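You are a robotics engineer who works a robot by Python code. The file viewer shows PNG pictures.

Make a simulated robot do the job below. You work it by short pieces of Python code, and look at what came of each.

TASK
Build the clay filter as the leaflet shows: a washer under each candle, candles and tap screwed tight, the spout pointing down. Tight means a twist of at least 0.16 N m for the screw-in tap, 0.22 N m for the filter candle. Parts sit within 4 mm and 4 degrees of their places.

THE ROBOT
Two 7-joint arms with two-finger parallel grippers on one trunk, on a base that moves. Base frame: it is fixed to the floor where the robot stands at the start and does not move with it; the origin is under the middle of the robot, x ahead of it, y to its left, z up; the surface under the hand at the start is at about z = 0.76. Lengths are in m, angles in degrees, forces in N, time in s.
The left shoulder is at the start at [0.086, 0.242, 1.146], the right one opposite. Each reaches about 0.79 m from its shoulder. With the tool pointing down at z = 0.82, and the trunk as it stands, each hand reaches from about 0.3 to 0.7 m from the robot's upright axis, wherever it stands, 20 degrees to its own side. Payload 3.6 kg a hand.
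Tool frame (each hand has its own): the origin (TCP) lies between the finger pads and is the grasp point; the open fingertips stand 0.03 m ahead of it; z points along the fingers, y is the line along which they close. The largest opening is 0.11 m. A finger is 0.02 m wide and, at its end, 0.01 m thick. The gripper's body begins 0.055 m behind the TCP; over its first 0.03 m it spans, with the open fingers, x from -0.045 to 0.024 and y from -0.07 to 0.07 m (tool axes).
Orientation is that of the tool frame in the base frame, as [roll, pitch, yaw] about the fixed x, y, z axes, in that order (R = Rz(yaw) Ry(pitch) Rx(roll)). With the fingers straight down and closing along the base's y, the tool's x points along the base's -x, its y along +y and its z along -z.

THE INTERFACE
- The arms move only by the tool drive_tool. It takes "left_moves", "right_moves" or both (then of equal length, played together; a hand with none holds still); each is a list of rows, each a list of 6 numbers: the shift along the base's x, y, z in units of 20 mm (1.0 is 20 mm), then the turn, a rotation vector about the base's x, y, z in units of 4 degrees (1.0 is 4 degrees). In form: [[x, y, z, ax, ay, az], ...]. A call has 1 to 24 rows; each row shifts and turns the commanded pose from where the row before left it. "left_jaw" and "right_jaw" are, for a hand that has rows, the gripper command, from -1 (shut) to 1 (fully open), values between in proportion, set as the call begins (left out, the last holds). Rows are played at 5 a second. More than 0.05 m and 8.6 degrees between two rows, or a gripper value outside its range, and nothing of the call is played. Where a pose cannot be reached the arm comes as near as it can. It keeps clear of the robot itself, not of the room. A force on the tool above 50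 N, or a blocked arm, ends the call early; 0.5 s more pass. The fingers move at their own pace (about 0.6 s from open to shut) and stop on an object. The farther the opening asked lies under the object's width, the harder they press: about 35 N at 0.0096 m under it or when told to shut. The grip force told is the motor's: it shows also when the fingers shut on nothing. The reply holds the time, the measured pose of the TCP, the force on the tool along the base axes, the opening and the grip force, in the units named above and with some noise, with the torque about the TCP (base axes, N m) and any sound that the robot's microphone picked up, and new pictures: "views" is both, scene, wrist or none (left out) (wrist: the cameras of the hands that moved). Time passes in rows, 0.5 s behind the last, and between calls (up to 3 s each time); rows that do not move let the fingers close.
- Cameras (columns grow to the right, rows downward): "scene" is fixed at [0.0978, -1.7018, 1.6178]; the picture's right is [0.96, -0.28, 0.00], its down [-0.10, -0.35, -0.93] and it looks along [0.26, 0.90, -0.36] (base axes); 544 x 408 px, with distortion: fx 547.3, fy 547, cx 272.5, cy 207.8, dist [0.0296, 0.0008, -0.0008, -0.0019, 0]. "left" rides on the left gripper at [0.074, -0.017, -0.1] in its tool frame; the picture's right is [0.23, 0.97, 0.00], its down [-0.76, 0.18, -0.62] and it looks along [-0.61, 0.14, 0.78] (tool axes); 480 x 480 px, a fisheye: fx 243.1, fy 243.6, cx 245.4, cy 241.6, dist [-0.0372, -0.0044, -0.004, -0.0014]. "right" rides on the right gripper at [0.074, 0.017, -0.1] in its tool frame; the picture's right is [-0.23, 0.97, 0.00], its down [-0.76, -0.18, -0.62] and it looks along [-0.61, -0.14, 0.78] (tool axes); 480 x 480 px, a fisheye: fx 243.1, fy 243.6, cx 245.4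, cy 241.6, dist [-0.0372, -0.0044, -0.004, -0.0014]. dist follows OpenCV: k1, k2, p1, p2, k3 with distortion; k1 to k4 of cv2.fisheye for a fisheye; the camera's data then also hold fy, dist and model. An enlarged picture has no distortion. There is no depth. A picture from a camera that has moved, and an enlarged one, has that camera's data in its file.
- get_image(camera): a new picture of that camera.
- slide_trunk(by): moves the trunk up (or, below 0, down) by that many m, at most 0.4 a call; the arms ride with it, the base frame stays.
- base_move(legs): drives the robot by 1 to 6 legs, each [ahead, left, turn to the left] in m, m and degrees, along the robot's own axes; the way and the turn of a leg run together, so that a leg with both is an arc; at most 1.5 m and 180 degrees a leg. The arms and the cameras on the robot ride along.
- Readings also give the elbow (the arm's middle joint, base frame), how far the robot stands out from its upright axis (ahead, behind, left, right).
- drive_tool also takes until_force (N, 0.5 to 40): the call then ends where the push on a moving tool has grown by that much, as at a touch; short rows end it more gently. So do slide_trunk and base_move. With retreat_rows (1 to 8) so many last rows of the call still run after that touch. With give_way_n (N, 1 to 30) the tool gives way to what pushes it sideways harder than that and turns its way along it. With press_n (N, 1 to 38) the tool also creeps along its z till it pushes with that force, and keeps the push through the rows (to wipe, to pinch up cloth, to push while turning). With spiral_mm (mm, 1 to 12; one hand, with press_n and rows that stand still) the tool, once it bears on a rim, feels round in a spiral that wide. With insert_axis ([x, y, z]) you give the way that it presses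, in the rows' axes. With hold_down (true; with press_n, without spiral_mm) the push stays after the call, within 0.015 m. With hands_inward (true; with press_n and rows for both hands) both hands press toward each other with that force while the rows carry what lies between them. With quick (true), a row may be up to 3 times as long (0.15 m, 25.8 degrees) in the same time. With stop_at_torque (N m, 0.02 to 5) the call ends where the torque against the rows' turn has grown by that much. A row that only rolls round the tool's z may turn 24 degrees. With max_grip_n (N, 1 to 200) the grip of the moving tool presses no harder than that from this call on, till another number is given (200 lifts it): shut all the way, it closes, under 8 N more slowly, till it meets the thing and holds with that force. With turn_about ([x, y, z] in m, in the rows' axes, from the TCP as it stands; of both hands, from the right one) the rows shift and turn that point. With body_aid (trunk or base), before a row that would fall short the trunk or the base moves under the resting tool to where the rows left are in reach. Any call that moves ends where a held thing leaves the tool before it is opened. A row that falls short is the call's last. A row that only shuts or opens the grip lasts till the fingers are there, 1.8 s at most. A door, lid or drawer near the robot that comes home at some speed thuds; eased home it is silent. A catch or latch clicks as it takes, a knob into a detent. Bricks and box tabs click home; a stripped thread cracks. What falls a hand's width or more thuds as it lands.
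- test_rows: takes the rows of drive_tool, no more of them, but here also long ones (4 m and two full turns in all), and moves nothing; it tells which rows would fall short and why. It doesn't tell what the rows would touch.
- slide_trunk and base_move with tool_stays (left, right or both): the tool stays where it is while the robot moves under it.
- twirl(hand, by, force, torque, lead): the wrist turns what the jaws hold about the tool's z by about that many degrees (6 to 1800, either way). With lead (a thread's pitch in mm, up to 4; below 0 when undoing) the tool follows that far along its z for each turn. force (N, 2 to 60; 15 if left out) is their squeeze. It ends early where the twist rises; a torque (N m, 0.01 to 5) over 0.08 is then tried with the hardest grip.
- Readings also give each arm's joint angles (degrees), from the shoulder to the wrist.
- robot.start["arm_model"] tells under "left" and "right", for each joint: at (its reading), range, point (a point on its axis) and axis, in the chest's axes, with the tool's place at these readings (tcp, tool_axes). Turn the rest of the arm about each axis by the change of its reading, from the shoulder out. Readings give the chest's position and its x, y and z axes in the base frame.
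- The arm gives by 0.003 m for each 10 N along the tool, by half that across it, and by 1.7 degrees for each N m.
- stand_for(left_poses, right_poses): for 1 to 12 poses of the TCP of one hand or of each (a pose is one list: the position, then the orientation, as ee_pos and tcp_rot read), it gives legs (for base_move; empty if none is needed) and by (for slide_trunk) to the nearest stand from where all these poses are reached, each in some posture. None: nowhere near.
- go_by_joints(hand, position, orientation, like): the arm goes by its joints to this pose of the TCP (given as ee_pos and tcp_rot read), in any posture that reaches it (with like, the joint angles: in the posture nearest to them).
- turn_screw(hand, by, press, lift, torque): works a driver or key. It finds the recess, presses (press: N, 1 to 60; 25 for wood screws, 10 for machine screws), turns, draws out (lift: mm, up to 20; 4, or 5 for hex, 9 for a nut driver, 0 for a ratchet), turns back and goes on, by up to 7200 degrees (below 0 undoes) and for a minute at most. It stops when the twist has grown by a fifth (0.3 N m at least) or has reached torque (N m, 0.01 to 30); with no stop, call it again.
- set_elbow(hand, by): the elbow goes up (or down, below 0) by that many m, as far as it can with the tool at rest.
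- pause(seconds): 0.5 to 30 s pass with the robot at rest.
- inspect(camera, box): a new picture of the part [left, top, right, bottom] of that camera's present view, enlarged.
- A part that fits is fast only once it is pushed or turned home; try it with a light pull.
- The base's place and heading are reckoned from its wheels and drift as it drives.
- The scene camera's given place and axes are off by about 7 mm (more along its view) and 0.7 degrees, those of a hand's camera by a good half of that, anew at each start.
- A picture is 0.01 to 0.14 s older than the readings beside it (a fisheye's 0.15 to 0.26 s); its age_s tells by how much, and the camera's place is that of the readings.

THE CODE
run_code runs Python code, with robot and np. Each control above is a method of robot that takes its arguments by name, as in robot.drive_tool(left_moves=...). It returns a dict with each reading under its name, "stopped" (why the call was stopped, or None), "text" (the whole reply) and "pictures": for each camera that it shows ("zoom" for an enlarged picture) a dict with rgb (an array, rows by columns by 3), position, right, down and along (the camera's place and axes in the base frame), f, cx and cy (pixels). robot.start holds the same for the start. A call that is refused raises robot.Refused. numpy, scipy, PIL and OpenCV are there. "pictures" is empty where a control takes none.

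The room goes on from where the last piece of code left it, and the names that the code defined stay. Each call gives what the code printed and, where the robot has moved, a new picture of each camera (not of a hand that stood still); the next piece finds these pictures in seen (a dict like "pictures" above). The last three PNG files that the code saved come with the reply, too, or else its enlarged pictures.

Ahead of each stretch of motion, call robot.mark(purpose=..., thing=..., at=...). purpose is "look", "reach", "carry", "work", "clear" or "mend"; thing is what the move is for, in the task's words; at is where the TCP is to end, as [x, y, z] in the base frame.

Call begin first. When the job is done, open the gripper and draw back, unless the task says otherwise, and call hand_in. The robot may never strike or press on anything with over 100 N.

Request:
begin()

```text
The code runs in /workdir/runs/start0.
t: 0.0
left_ee_pos: [0.3334, 0.3385, 1.0246]
left_tcp_rot: [-180.0, 0.1, -179.9]
left_wrist_force: [-0.4, 0.0, 0.1]
left_torque: [0.0, 0.01, 0.02]
left_grip_width: 0.1099
left_gripper_force: 0.0
left_joint angles: [9.3, 118.4, 4.6, 137.2, 136.7, -84.9, 69.7]
left_elbow: [0.1155, 0.5175, 1.2943]
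right_ee_pos: [0.44, -0.0307, 1.0529]
right_tcp_rot: [-180.0, -0.1, -180.0]
right_wrist_force: [0.4, -0.5, -0.8]
right_torque: [0.01, -0.04, 0.01]
right_grip_width: 0.1097
right_gripper_force: 0.1
right_joint angles: [122.5, 18.2, -97.6, 101.9, -101.9, 103.2, -130.7]
right_elbow: [0.3704, -0.3138, 1.2563]
trunk travel left (down, up): [-0.262, 0.501]
robot x, y, heading: [-0.0004, 0.0007, 0.2]
stands out: [0.5, 0.275, 0.594, 0.368]
chest position: [0.0655, -0.0, 1.1488]
chest axes: [[0.9829, 0.0, -0.1839], [0.0, 1.0, -0.0001], [0.1839, 0.0001, 0.9829]]
at 0 s; pictures: scene, right, left
```

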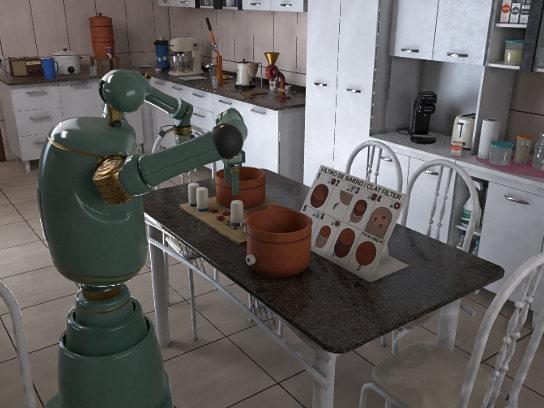

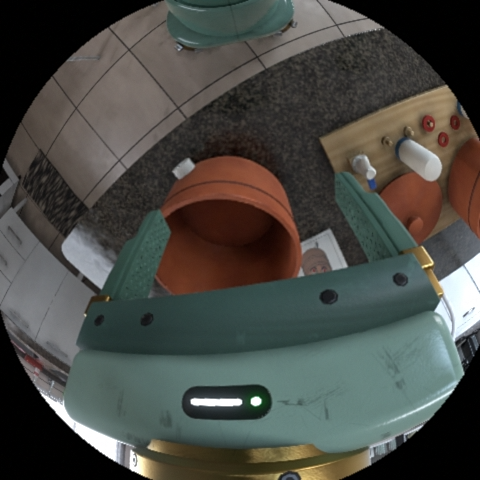

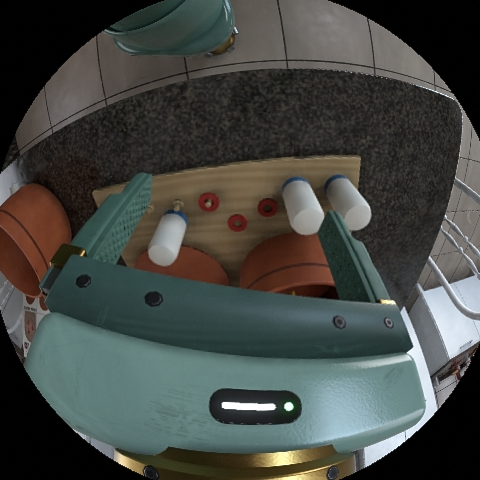

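```python
from PIL import Image
import cv2, json
def save(p, name):
    Image.fromarray(p['rgb']).save(name)
def zoom(cam, box, name):
    r = robot.inspect(camera=cam, box=box)
    p = r['pictures']['zoom']; save(p, name); return p
z1=zoom('scene',[295,155,415,285],'z1.png')
z2=zoom('scene',[170,150,320,285],'z2.png')
print(z1['rgb'].shape, {k:v for k,v in z1.items() if k!='rgb'})
print(robot.start.keys())
print(robot.start['arm_model'])
for k,p in robot.start['pictures'].items(): print(k,{k:v for k,v in p.items() if k!='rgb'})
```

```text
(410, 544, 3) {'position': array([ 0.0978, -1.7018,  1.6178]), 'right': array([ 0.9613, -0.2753,  0.    ]), 'down': array([-0.0993, -0.3466, -0.9327]), 'along': array([ 0.2568,  0.8967, -0.3606]), 'f': 1723.8, 'cx': 12.1, 'cy': 166.3, 'age_s': 0.087}
dict_keys(['stopped', 'text', 't', 'left_ee_pos', 'left_tcp_rot', 'left_wrist_force', 'left_torque', 'left_grip_width', 'left_gripper_force', 'left_joint angles', 'left_elbow', 'right_ee_pos', 'right_tcp_rot', 'right_wrist_force', 'right_torque', 'right_grip_width', 'right_gripper_force', 'right_joint angles', 'right_elbow', 'trunk travel left (down, up)', 'robot x, y, heading', 'stands out', 'chest position', 'chest axes', 'pictures', 'arm_model'])
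{'left': {'at': [9.29, 118.39, 4.61, 137.15, 136.74, -84.94, 69.69], 'range': [[-66.0, 170.0], [-23.0, 147.0], [-147.0, 147.0], [2.0, 144.0], [-164.0, 164.0], [-164.0, 164.0], [-172.0, 172.0]], 'point': [[0.0194, 0.1735, 0.0002], [0.0194, 0.2415, 0.0002], [0.0122, 0.3239, 0.0441], [0.0237, 0.5149, 0.1534], [0.1091, 0.4697, 0.1504], [0.2496, 0.3383, 0.1138], [0.2598, 0.3383, 0.0598]], 'axis': [[0.0, -1.0, -0.0001], [0.9868, 0.0, 0.1619], [0.077, -0.8797, -0.4693], [0.2212, 0.4741, -0.8522], [-0.7176, 0.6709, 0.1869], [-0.8903, -0.3018, 0.341], [-0.1853, -0.0005, 0.9827]], 'slides': [False, False, False, False, False, False, False], 'tcp': [0.2848, 0.3384, -0.0729], 'tool_axes': [[-0.9827, -0.0011, -0.1853], [-0.0012, 1.0, 0.0003], [0.1853, 0.0005, -0.9827]]}, 'right': {'at': [122.5, 18.18, -97.55, 101.94, -101.91, 103.16, -130.71], 'range': [[-66.0, 170.0], [-23.0, 147.0], [-147.0, 147.0], [2.0, 144.0], [-164.0, 164.0], [-164.0, 164.0], [-172.0, 172.0]], 'point': [[0.0194, -0.1738, 0.0002], [0.0194, -0.2419, 0.0001], [0.0944, -0.2711, 0.048], [0.279, -0.3118, 0.1612], [0.3184, -0.2242, 0.1713], [0.3495, -0.0311, 0.1613], [0.3596, -0.0311, 0.1073]], 'axis': [[0.0, -1.0, -0.0001], [0.5377, 0.0001, -0.8431], [0.801, -0.3121, 0.5108], [-0.4985, 0.1247, 0.8579], [0.1586, 0.986, -0.0512], [-0.5536, 0.5646, -0.6122], [0.1835, 0.0, -0.983]], 'slides': [False, False, False, False, False, False, False], 'tcp': [0.3844, -0.0311, -0.0255], 'tool_axes': [[-0.983, -0.0003, -0.1835], [-0.0003, 1.0, -0.0001], [0.1835, 0.0, -0.983]]}}
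scene {'position': array([ 0.0978, -1.7018,  1.6178]), 'right': array([ 0.9613, -0.2753,  0.    ]), 'down': array([-0.0993, -0.3466, -0.9327]), 'along': array([ 0.2568,  0.8967, -0.3606]), 'f': 547.3, 'cx': 272.5, 'cy': 207.8, 'fy': 547.0, 'dist': array([ 0.0296,  0.0008, -0.0008, -0.0019,  0.    ]), 'model': 'radial', 'age_s': 0.087}
right {'position': array([ 0.3667, -0.0129,  1.152 ]), 'right': array([ 2.259e-01,  9.741e-01, -1.000e-04]), 'down': array([ 0.7625, -0.1768,  0.6223]), 'along': array([ 0.6061, -0.1407, -0.7828]), 'f': 243.1, 'cx': 245.4, 'cy': 241.6, 'fy': 243.6, 'dist': array([-0.0372, -0.0044, -0.004 , -0.0014]), 'model': 'fisheye', 'age_s': 0.194}
left {'position': array([0.2608, 0.3199, 1.1244]), 'right': array([-2.289e-01,  9.735e-01,  1.000e-04]), 'down': array([0.7601, 0.1787, 0.6247]), 'along': array([ 0.6081,  0.1431, -0.7809]), 'f': 243.1, 'cx': 245.4, 'cy': 241.6, 'fy': 243.6, 'dist': array([-0.0372, -0.0044, -0.004 , -0.0014]), 'model': 'fisheye', 'age_s': 0.187}
at 0 s; pictures: z1.png, z2.png
```

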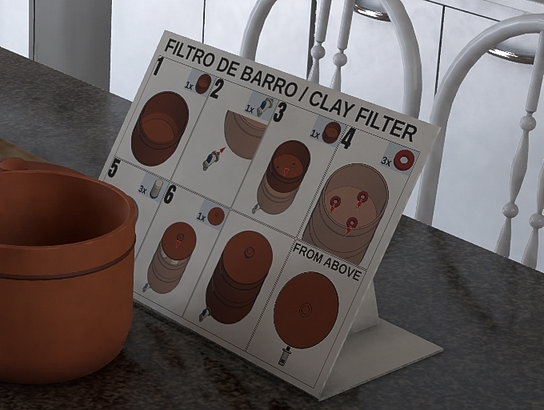

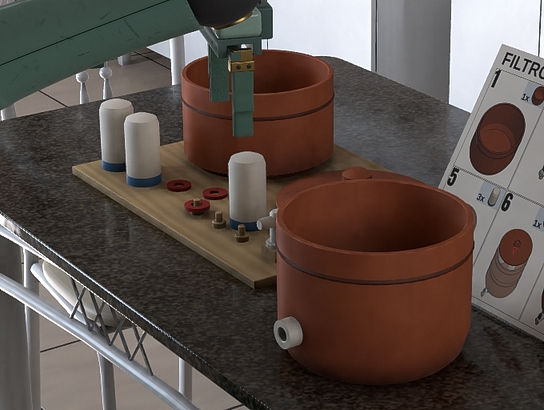

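```python
def zoom(cam, box, name, up=1):
    r = robot.inspect(camera=cam, box=box)
    p = r['pictures']['zoom']
    im=Image.fromarray(p['rgb'])
    if up!=1: im=im.resize((int(im.width*up),int(im.height*up)),Image.BICUBIC)
    im.save(name); return p
z=zoom('scene',[305,170,375,222],'z1.png',2)
z=zoom('scene',[345,180,415,245],'z2.png',2)
z=zoom('scene',[300,205,390,280],'z3.png',2)
```

```text
at 0 s; pictures: z1.png, z2.png, z3.png
```

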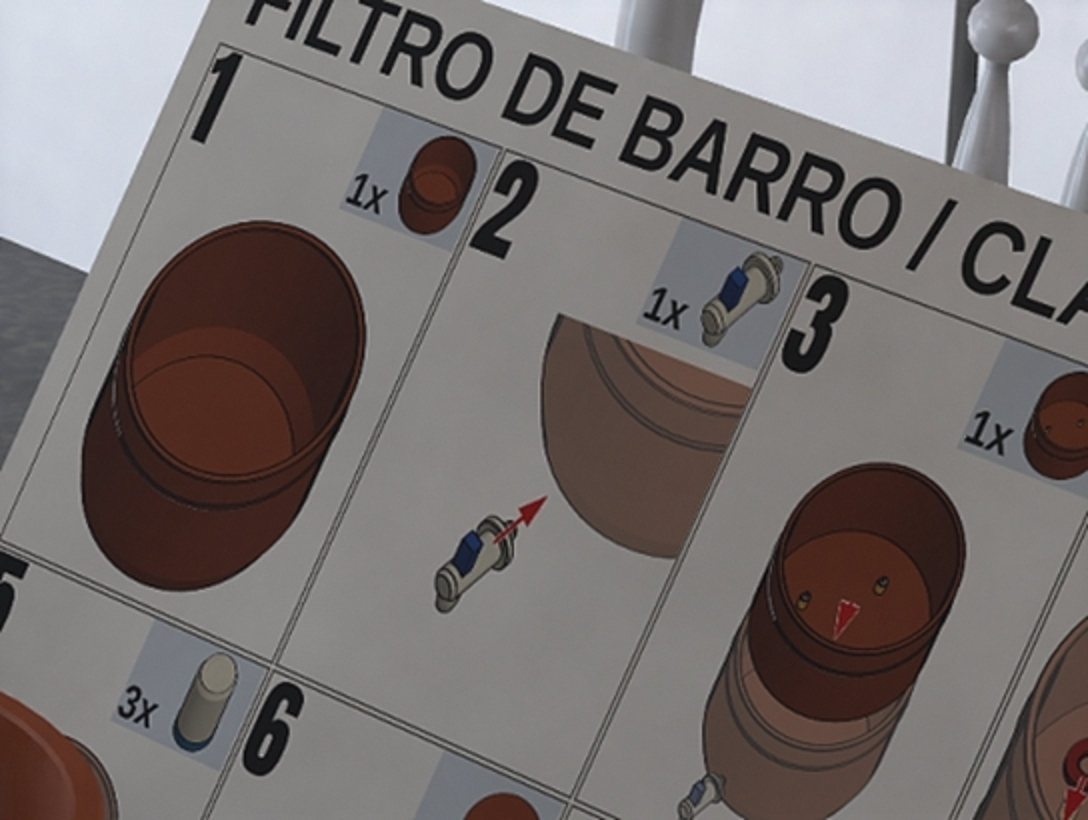

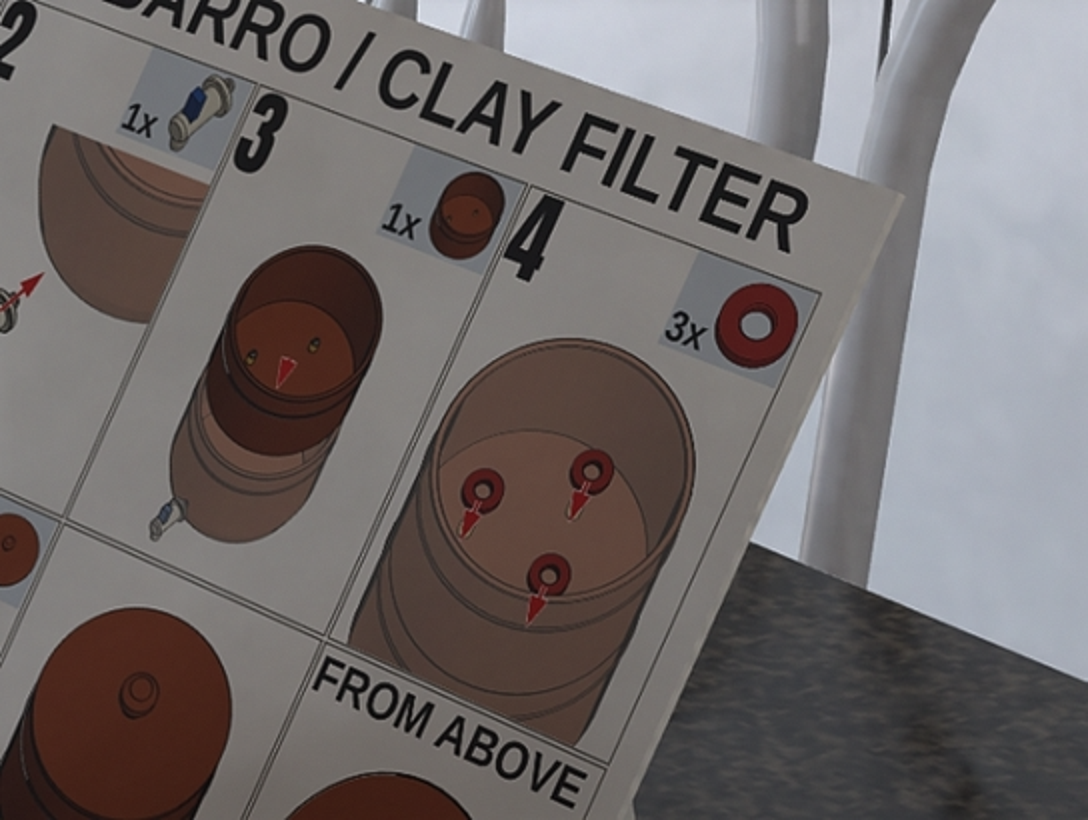

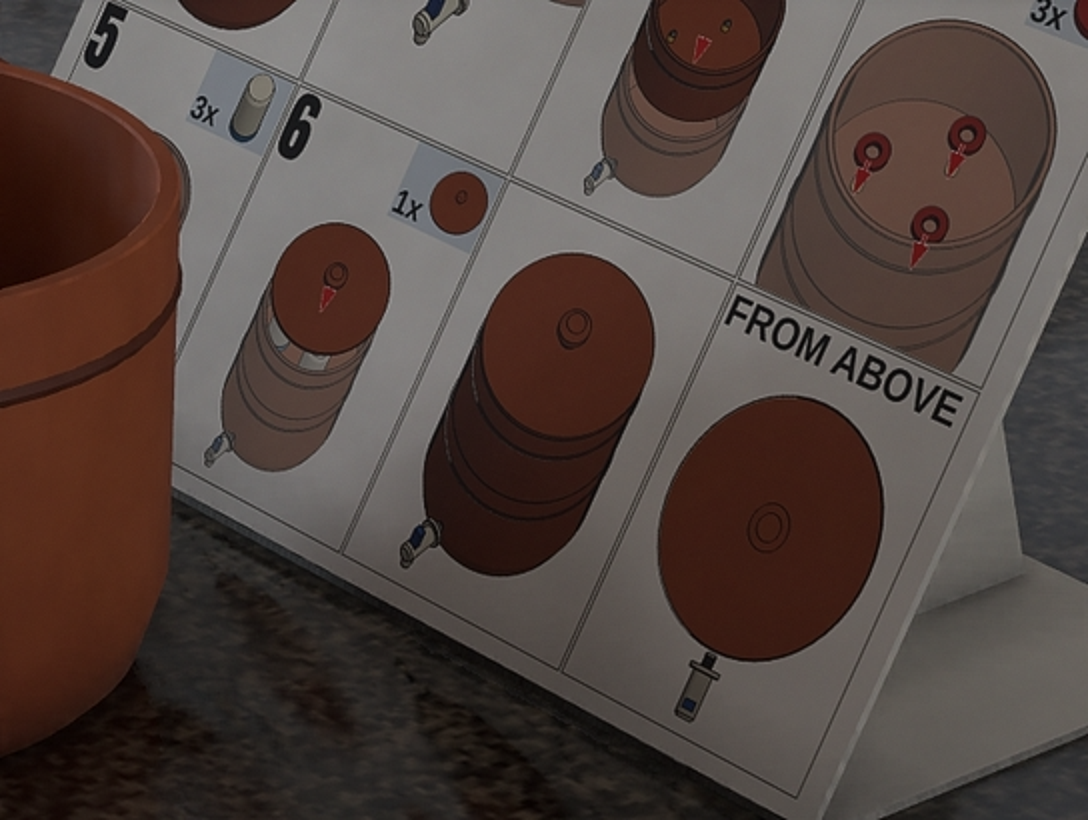

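```python
zs1=zoom('scene',[180,175,260,240],'z1.png',2)
zr1=zoom('right',[320,90,480,250],'z2.png',2)
zl1=zoom('left',[120,140,380,330],'z3.png',2)
```

```text
at 0 s; pictures: z1.png, z2.png, z3.png
```

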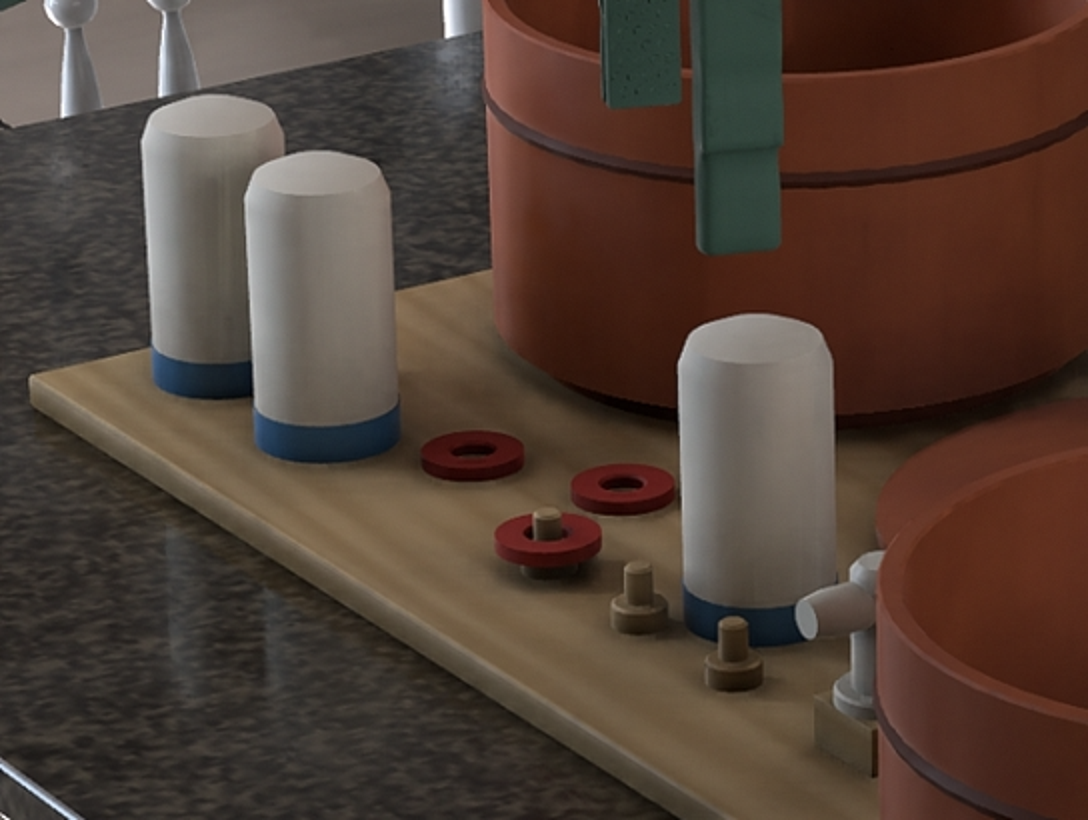

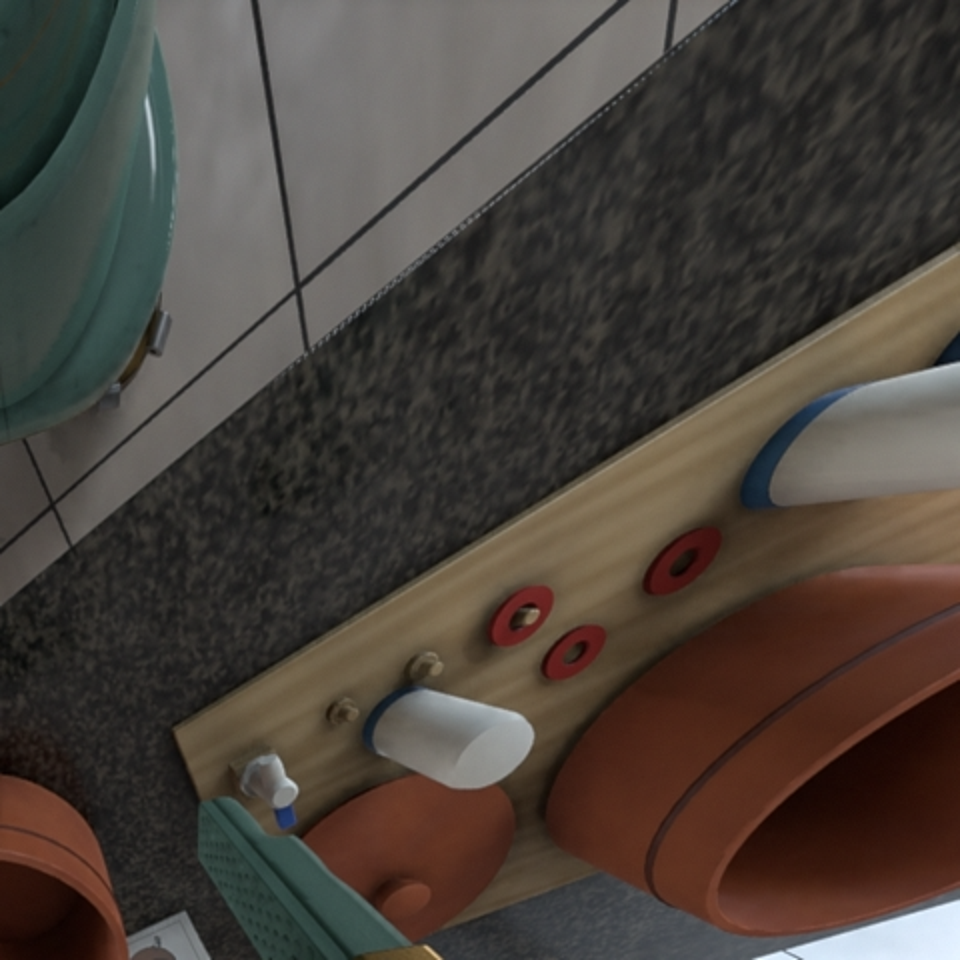

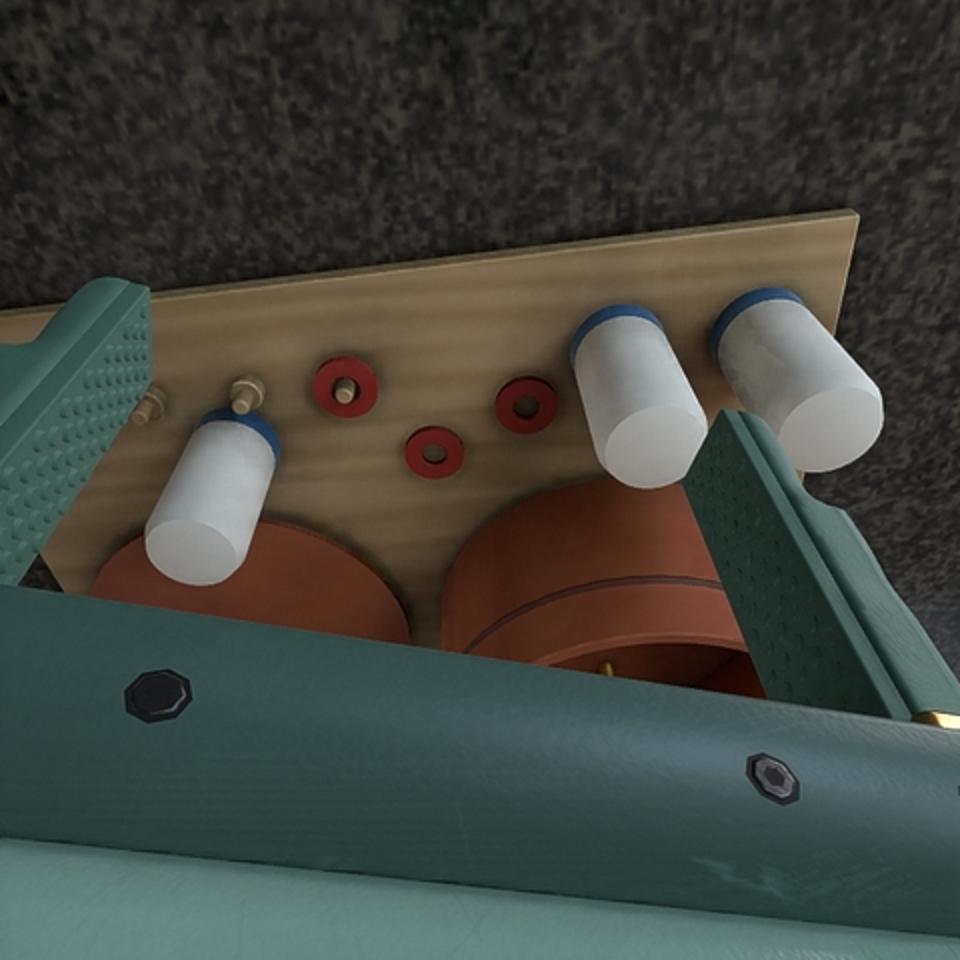

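```python
zs2=zoom('scene',[228,200,262,228],'z1.png',2)
zr2=zoom('right',[340,140,395,200],'z2.png',2)
zs3=zoom('scene',[235,245,270,275],'z3.png',2)
for z in (zs2,zr2,zs3): print({k:v for k,v in z.items() if k!='rgb'}, z['rgb'].shape)
```

```text
{'position': array([ 0.0978, -1.7018,  1.6178]), 'right': array([ 0.9613, -0.2753,  0.    ]), 'down': array([-0.0993, -0.3466, -0.9327]), 'along': array([ 0.2568,  0.8967, -0.3606]), 'f': 8006.2, 'cx': 674.4, 'cy': 113.6, 'age_s': 0.087} (410, 544, 3)
{'position': array([ 0.3667, -0.0129,  1.152 ]), 'right': array([ 2.259e-01,  9.741e-01, -1.000e-04]), 'down': array([ 0.7625, -0.1768,  0.6223]), 'along': array([ 0.6061, -0.1407, -0.7828]), 'f': 1290.6, 'cx': -539.2, 'cy': 703.5, 'age_s': 0.194} (480, 480, 3)
{'position': array([ 0.0978, -1.7018,  1.6178]), 'right': array([ 0.9613, -0.2753,  0.    ]), 'down': array([-0.0993, -0.3466, -0.9327]), 'along': array([ 0.2568,  0.8967, -0.3606]), 'f': 7466.6, 'cx': 544.6, 'cy': -507.9, 'age_s': 0.087} (410, 544, 3)
at 0 s; pictures: z1.png, z2.png, z3.png
```

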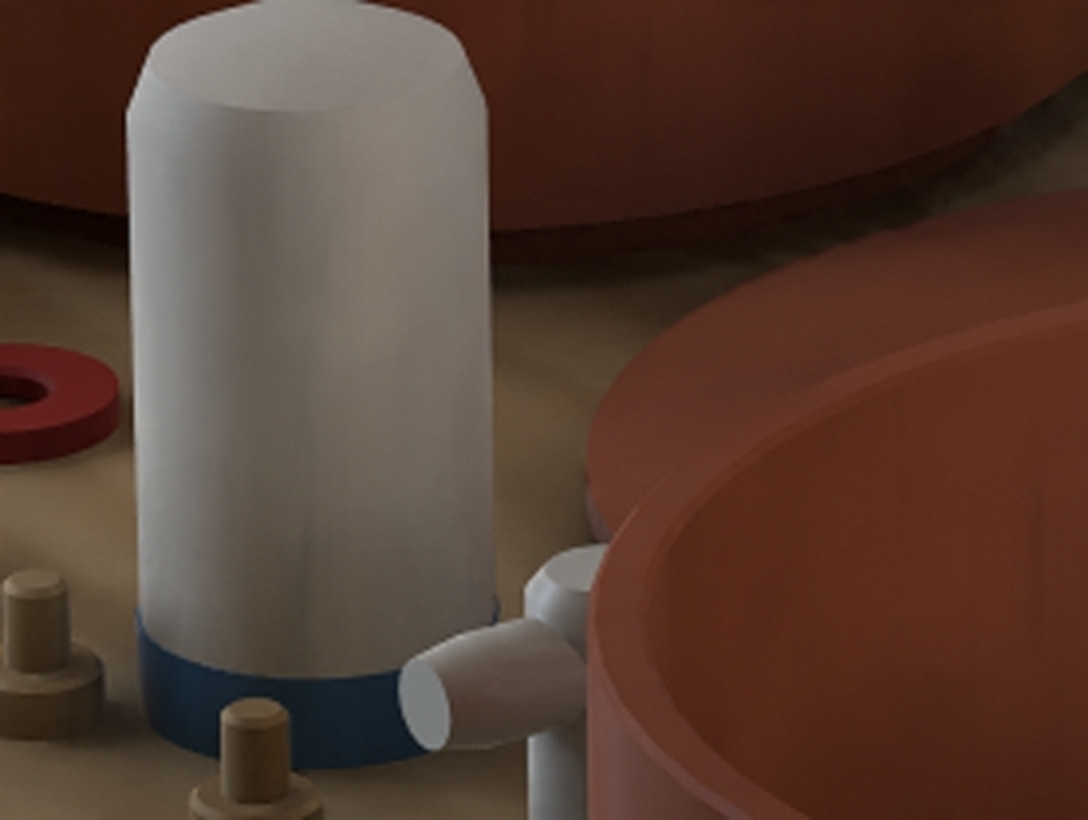

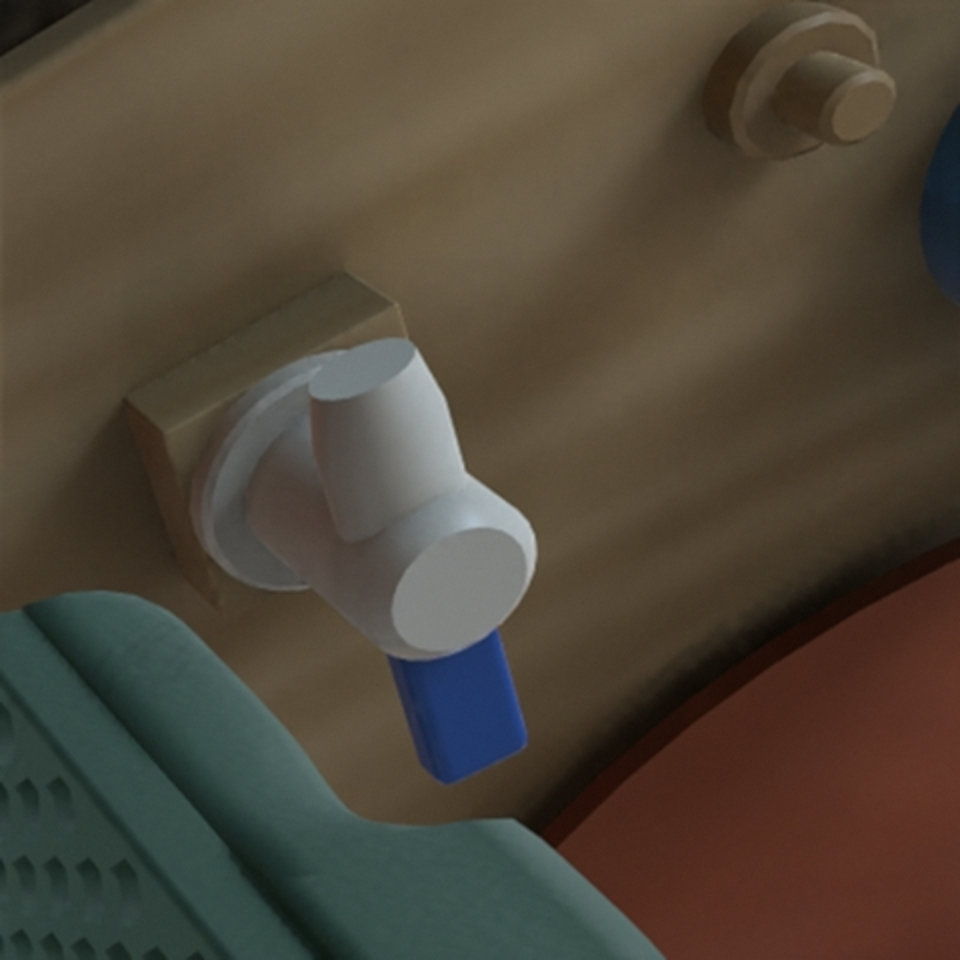

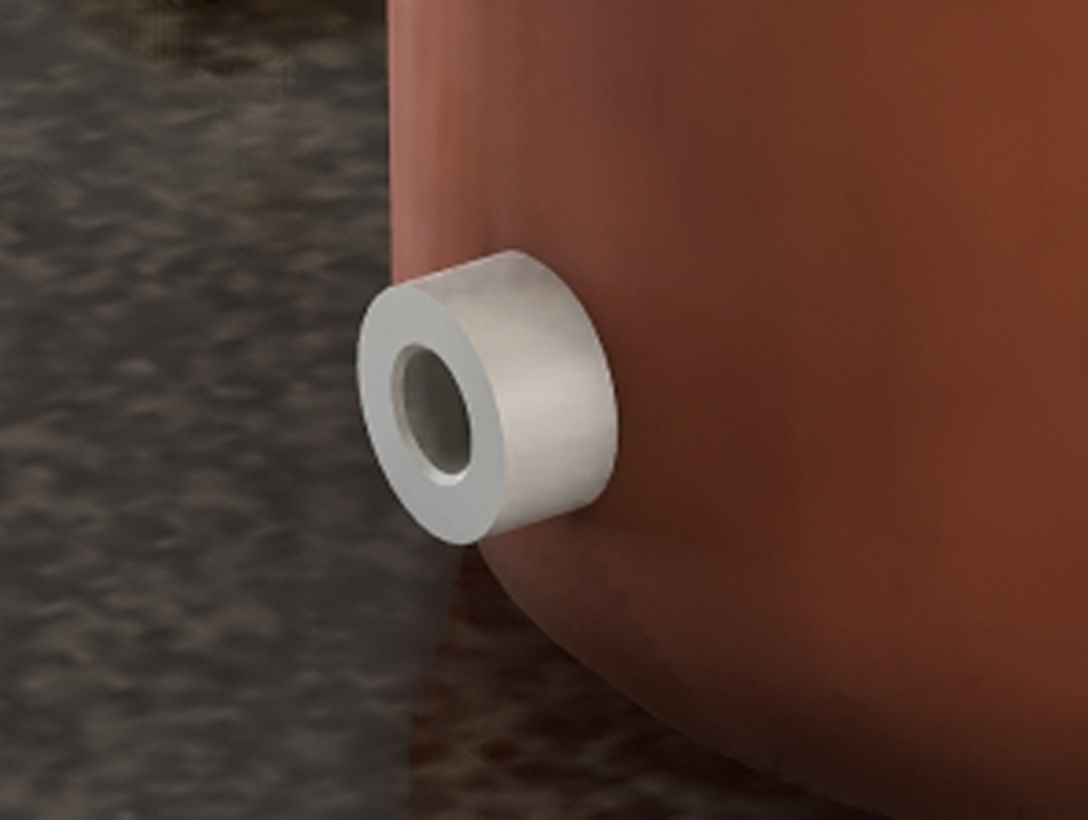

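```python
zr3=zoom('right',[160,145,210,195],'z4.png',2)
zr4=zoom('right',[140,135,320,315],'z5.png',2)
zs4=zoom('scene',[230,195,325,285],'z6.png',2)
for z in (zr3,zr4,zs4): print({k:v for k,v in z.items() if k!='rgb'}, z['rgb'].shape)
```

```text
{'position': array([ 0.3667, -0.0129,  1.152 ]), 'right': array([ 2.259e-01,  9.741e-01, -1.000e-04]), 'down': array([ 0.7625, -0.1768,  0.6223]), 'along': array([ 0.6061, -0.1407, -0.7828]), 'f': 1790.7, 'cx': 725.9, 'cy': 812.3, 'age_s': 0.194} (480, 480, 3)
{'position': array([ 0.3667, -0.0129,  1.152 ]), 'right': array([ 2.259e-01,  9.741e-01, -1.000e-04]), 'down': array([ 0.7625, -0.1768,  0.6223]), 'along': array([ 0.6061, -0.1407, -0.7828]), 'f': 562.5, 'cx': 285.9, 'cy': 289.3, 'age_s': 0.194} (480, 480, 3)
{'position': array([ 0.0978, -1.7018,  1.6178]), 'right': array([ 0.9613, -0.2753,  0.    ]), 'down': array([-0.0993, -0.3466, -0.9327]), 'along': array([ 0.2568,  0.8967, -0.3606]), 'f': 2491.1, 'cx': 249.1, 'cy': 58.1, 'age_s': 0.087} (410, 544, 3)
at 0 s; pictures: z4.png, z5.png, z6.png
```

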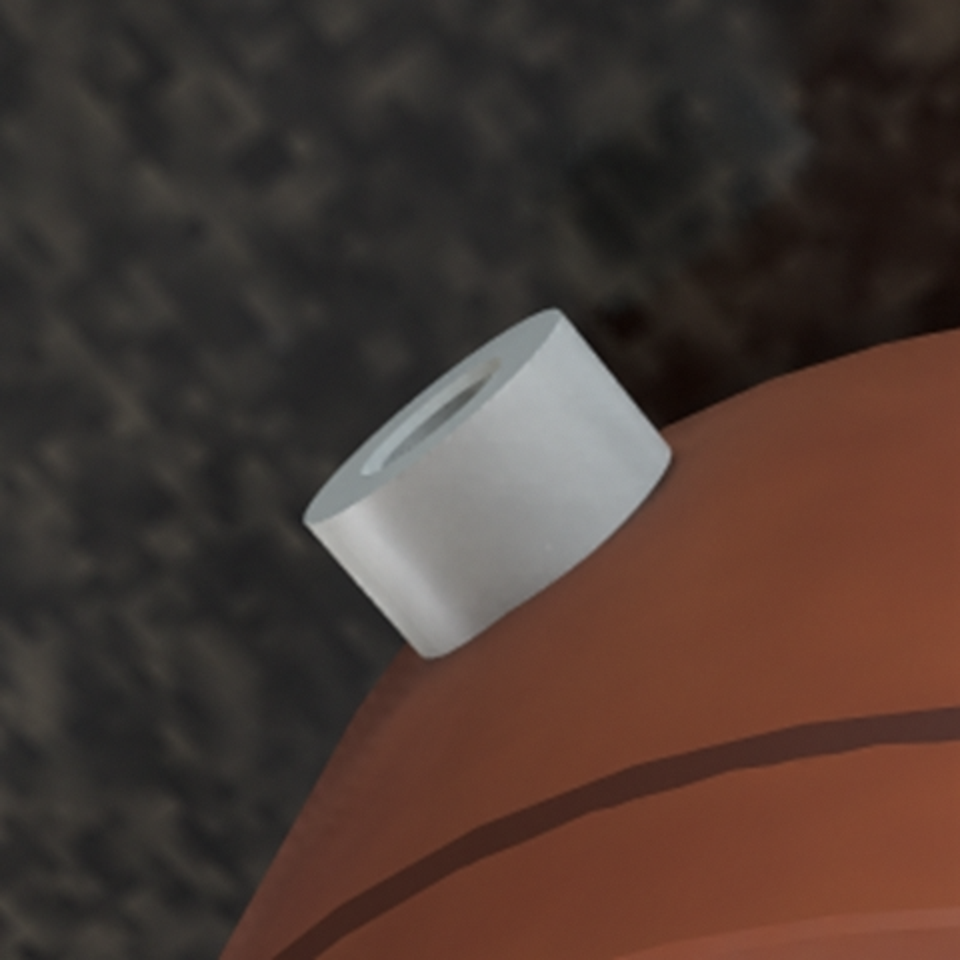

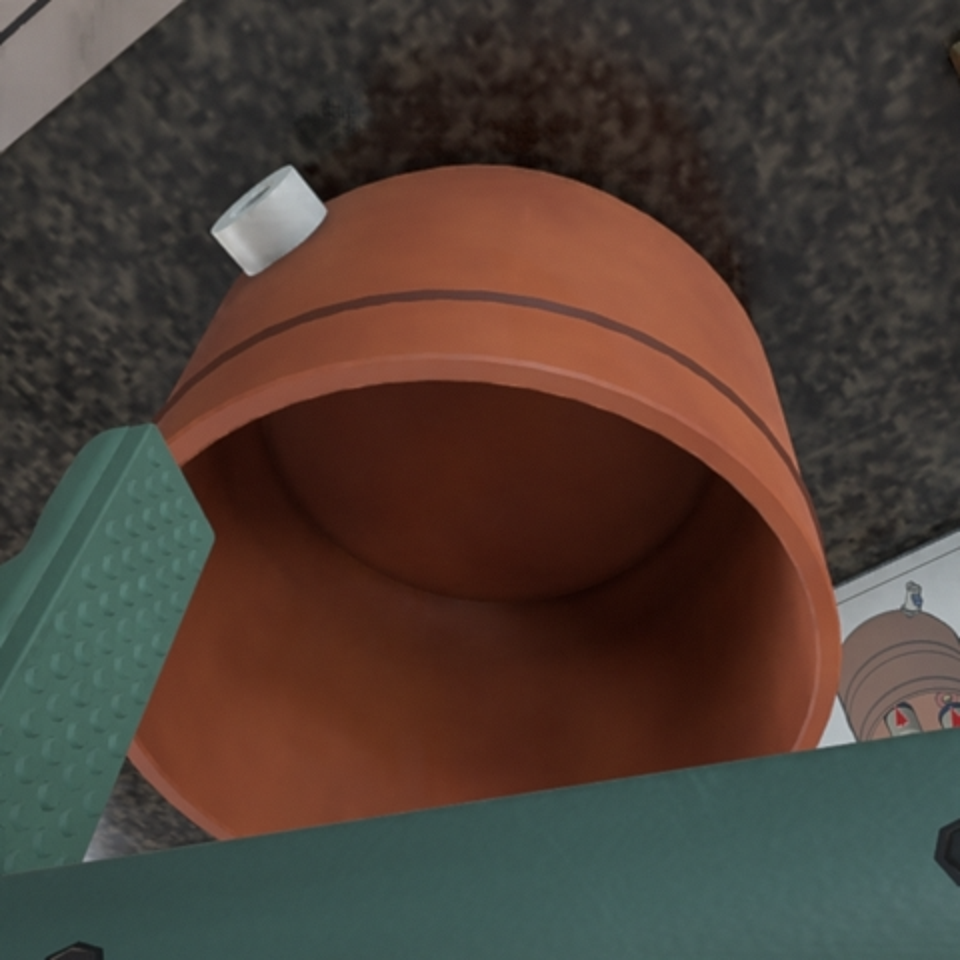

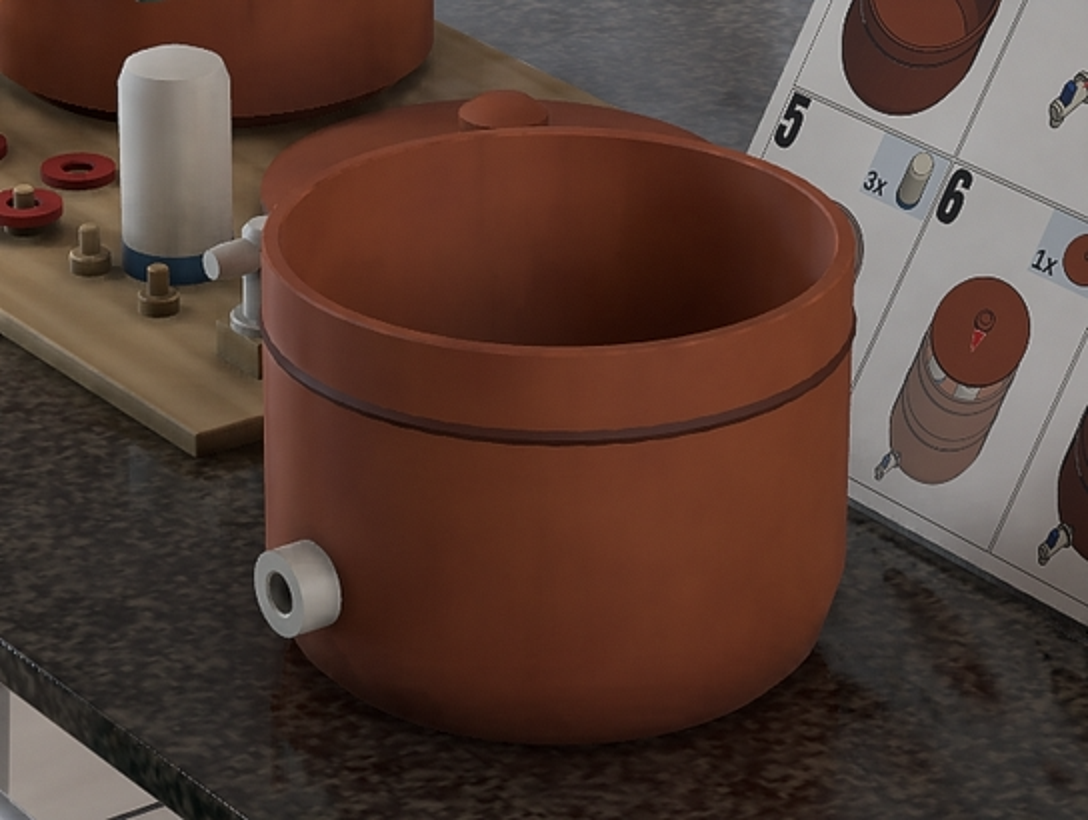

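```python
from scipy.spatial.transform import Rotation as Rot
from scipy.optimize import least_squares
np.set_printoptions(precision=4, suppress=True, linewidth=160)
def camR(p):
    M=np.stack([p['right'],p['down'],p['along']],1).astype(float)
    U,_,Vt=np.linalg.svd(M); return U@Vt
def ray(p,u,v,up=2):
    u=(u+0.5)/up-0.5; v=(v+0.5)/up-0.5
    m=p.get('model')
    K=np.array([[p['f'],0,p['cx']],[0,p.get('fy',p['f']),p['cy']],[0,0,1.]])
    if m=='fisheye':
        x,y=cv2.fisheye.undistortPoints(np.array([[[u,v]]],float),K,np.array(p['dist'],float))[0,0]
    elif m=='radial':
        x,y=cv2.undistortPoints(np.array([[[u,v]]],float),K,np.array(p['dist'],float))[0,0]
    else:
        x,y=(u-p['cx'])/p['f'],(v-p['cy'])/p['f']
    d=camR(p)@np.array([x,y,1.]); return np.array(p['position'],float), d/np.linalg.norm(d)
def proj(p,X,up=2):
    X=np.atleast_2d(X); c=(X-np.array(p['position']))@camR(p)
    m=p.get('model')
    K=np.array([[p['f'],0,p['cx']],[0,p.get('fy',p['f']),p['cy']],[0,0,1.]])
    if m=='fisheye':
        r=np.hypot(c[:,0],c[:,1]); th=np.arctan2(r,c[:,2]); k=p['dist']
        td=th*(1+k[0]*th**2+k[1]*th**4+k[2]*th**6+k[3]*th**8)
        uv=np.stack([K[0,0]*td*c[:,0]/r+K[0,2],K[1,1]*td*c[:,1]/r+K[1,2]],1)
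    elif m=='radial':
        uv=cv2.projectPoints(c,np.zeros(3),np.zeros(3),K,np.array(p['dist'],float))[0][:,0]
    else:
        uv=np.stack([p['f']*c[:,0]/c[:,2]+p['cx'],p['f']*c[:,1]/c[:,2]+p['cy']],1)
    return (uv+0.5)*up-0.5
def tri(obs):
    A=np.zeros((3,3));b=np.zeros(3); rs=[]
    for p,u,v in obs:
        o,d=ray(p,u,v); M=np.eye(3)-np.outer(d,d); A+=M; b+=M@o; rs.append((o,M))
    X=np.linalg.solve(A,b); return X,[round(float(np.linalg.norm(M@(X-o)))*1000,1) for o,M in rs]
def onz(p,u,v,z,up=2):
    o,d=ray(p,u,v,up); return o+d*(z-o[2])/d[2]
P0={'pegW':[(zs1,547,513),(zr1,533,616),(zl1,344,396)],
'wA':[(zs1,473,451),(zr1,684,561),(zl1,527,406)],
'wB':[(zs1,623,484),(zr1,575,652),(zl1,434,453)],
'peg2':[(zs1,638,566),(zr1,435,667),(zl1,240,406)],
'peg3':[(zs1,733,622),(zr2,862,108),(zl1,140,419)],
'c1':[(zs1,755,337),(zr1,497,752),(zl1,194,551)],
'c2':[(zs1,318,173),(zl1,651,447)],
'c3':[(zs1,213,116),(zl1,830,431)],
'tap':[(zr2,461,590),(zs2,595,568)],
'sock':[(zs3,431,414),(zr3,431,416)],
'bc1':[(zs4,196,434),(zr1,176,730)],
'bc2':[(zs1,30,376),(zl1,859,215)]}
for k,o in P0.items():
    print(k,*tri(o), tri(o[1:]) if len(o)==3 else '')
```

```text
pegW [0.4558 0.3068 0.7996] [0.2, 0.5, 0.4] (array([0.4556, 0.3067, 0.8   ]), [0.4, 0.4])
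wA [0.4488 0.4015 0.7849] [0.5, 0.7, 0.3] (array([0.4491, 0.402 , 0.7839]), [0.3, 0.3])
wB [0.4901 0.3599 0.7846] [0.9, 0.8, 0.2] (array([0.4898, 0.3599, 0.7843]), [0.3, 0.3])
peg2 [0.4741 0.2556 0.7989] [0.9, 1.4, 0.6] (array([0.4737, 0.2556, 0.7987]), [1.0, 1.0])
peg3 [0.4938 0.2061 0.7987] [0.5, 0.8, 0.6] (array([0.4932, 0.2061, 0.7997]), [0.5, 0.5])
c1 [0.5113 0.2531 0.8713] [2.2, 1.7, 0.6] (array([0.5099, 0.253 , 0.8713]), [0.5, 0.5])
c2 [0.4066 0.435  0.875 ] [0.6, 0.6] 
c3 [0.3822 0.5013 0.8757] [0.2, 0.2] 
tap [0.5264 0.1456 0.8389] [0.1, 0.1] 
sock [ 0.464  -0.1354  0.813 ] [0.3, 0.3] 
bc1 [0.4818 0.0847 0.7758] [1.0, 1.0] 
bc2 [0.3191 0.5199 0.7826] [1.3, 1.3]
at 0 s; pictures: none, as the robot has not moved
```

```python
def circ(c,r,n=(0,0,1),N=360):
    n=np.array(n,float); n/=np.linalg.norm(n)
    a=np.cross(n,[1,0,0]) if abs(n[0])<0.9 else np.cross(n,[0,0,1]); a/=np.linalg.norm(a); b=np.cross(n,a)
    t=np.linspace(0,2*np.pi,N); return np.array(c)+r*(np.outer(np.cos(t),a)+np.outer(np.sin(t),b))
def cdist(p,C,pts,up=2):
    uv=proj(p,C,up); pts=np.array(pts,float)
    a=uv[:-1]; d=uv[1:]-a; L=(d**2).sum(1)+1e-12
    out=[]
    for q in pts:
        t=np.clip(((q-a)*d).sum(1)/L,0,1); e=q-(a+d*t[:,None]); dd=np.hypot(e[:,0],e[:,1]); i=dd.argmin()
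        out.append(dd[i]*np.sign(d[i,0]*e[i,1]-d[i,1]*e[i,0]))
    return np.array(out)
def overlay(p,curves,name,up=2,pts=(),gain=1.0):
    im=np.array(Image.fromarray(p['rgb']).resize((int(p['rgb'].shape[1]*up),int(p['rgb'].shape[0]*up)),Image.BICUBIC))
    im=np.clip(im*gain,0,255).astype(np.uint8)
    cols=[(0,255,0),(0,255,255),(255,255,0),(255,0,255),(80,160,255)]
    for i,C in enumerate(curves):
        uv=proj(p,C,up)
        for q in uv[::max(1,len(uv)//90)]:
            if np.all(np.abs(q)<5000): cv2.circle(im,(int(round(q[0]*16)),int(round(q[1]*16))),16 if len(uv)>1 else 48,cols[i%5],-1,cv2.LINE_AA,4)
    Image.fromarray(im).save(name)
ins=[(279,238),(838,240),(555,346),(560,137),(400,326),(700,331)]
inr=[(183,467),(300,403),(440,380),(560,395),(660,440),(760,520),(818,670),(795,748)]
f=lambda x: np.r_[cdist(zs4,circ(x[:3],x[3]),ins),cdist(zr4,circ(x[:3],x[3]),inr)]
s=least_squares(f,[0.57,-0.08,0.92,0.1],x_scale=0.001); print(s.x,s.fun)
low=s.x
overlay(zs4,[circ(low[:3],low[3]),circ(low[:3]-[0,0,0.002],0.11),circ([low[0],low[1],0.765],0.09)],'z1.png')
overlay(zr4,[circ(low[:3],low[3]),circ(low[:3]-[0,0,0.002],0.11),circ([low[0],low[1],0.765],0.09)],'z2.png')
zs5=zoom('scene',[205,160,285,215],'z3.png',2)
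```

```text
[ 0.5797 -0.0948  0.9225  0.1007] [ 0.217   5.265  -2.0079 -1.275  -2.8242 -2.0534 -3.1836 -0.0436  3.5625  4.5419 -1.0751 -1.5648 -0.3572 -3.6156]
at 0 s; pictures: z1.png, z2.png, z3.png
```

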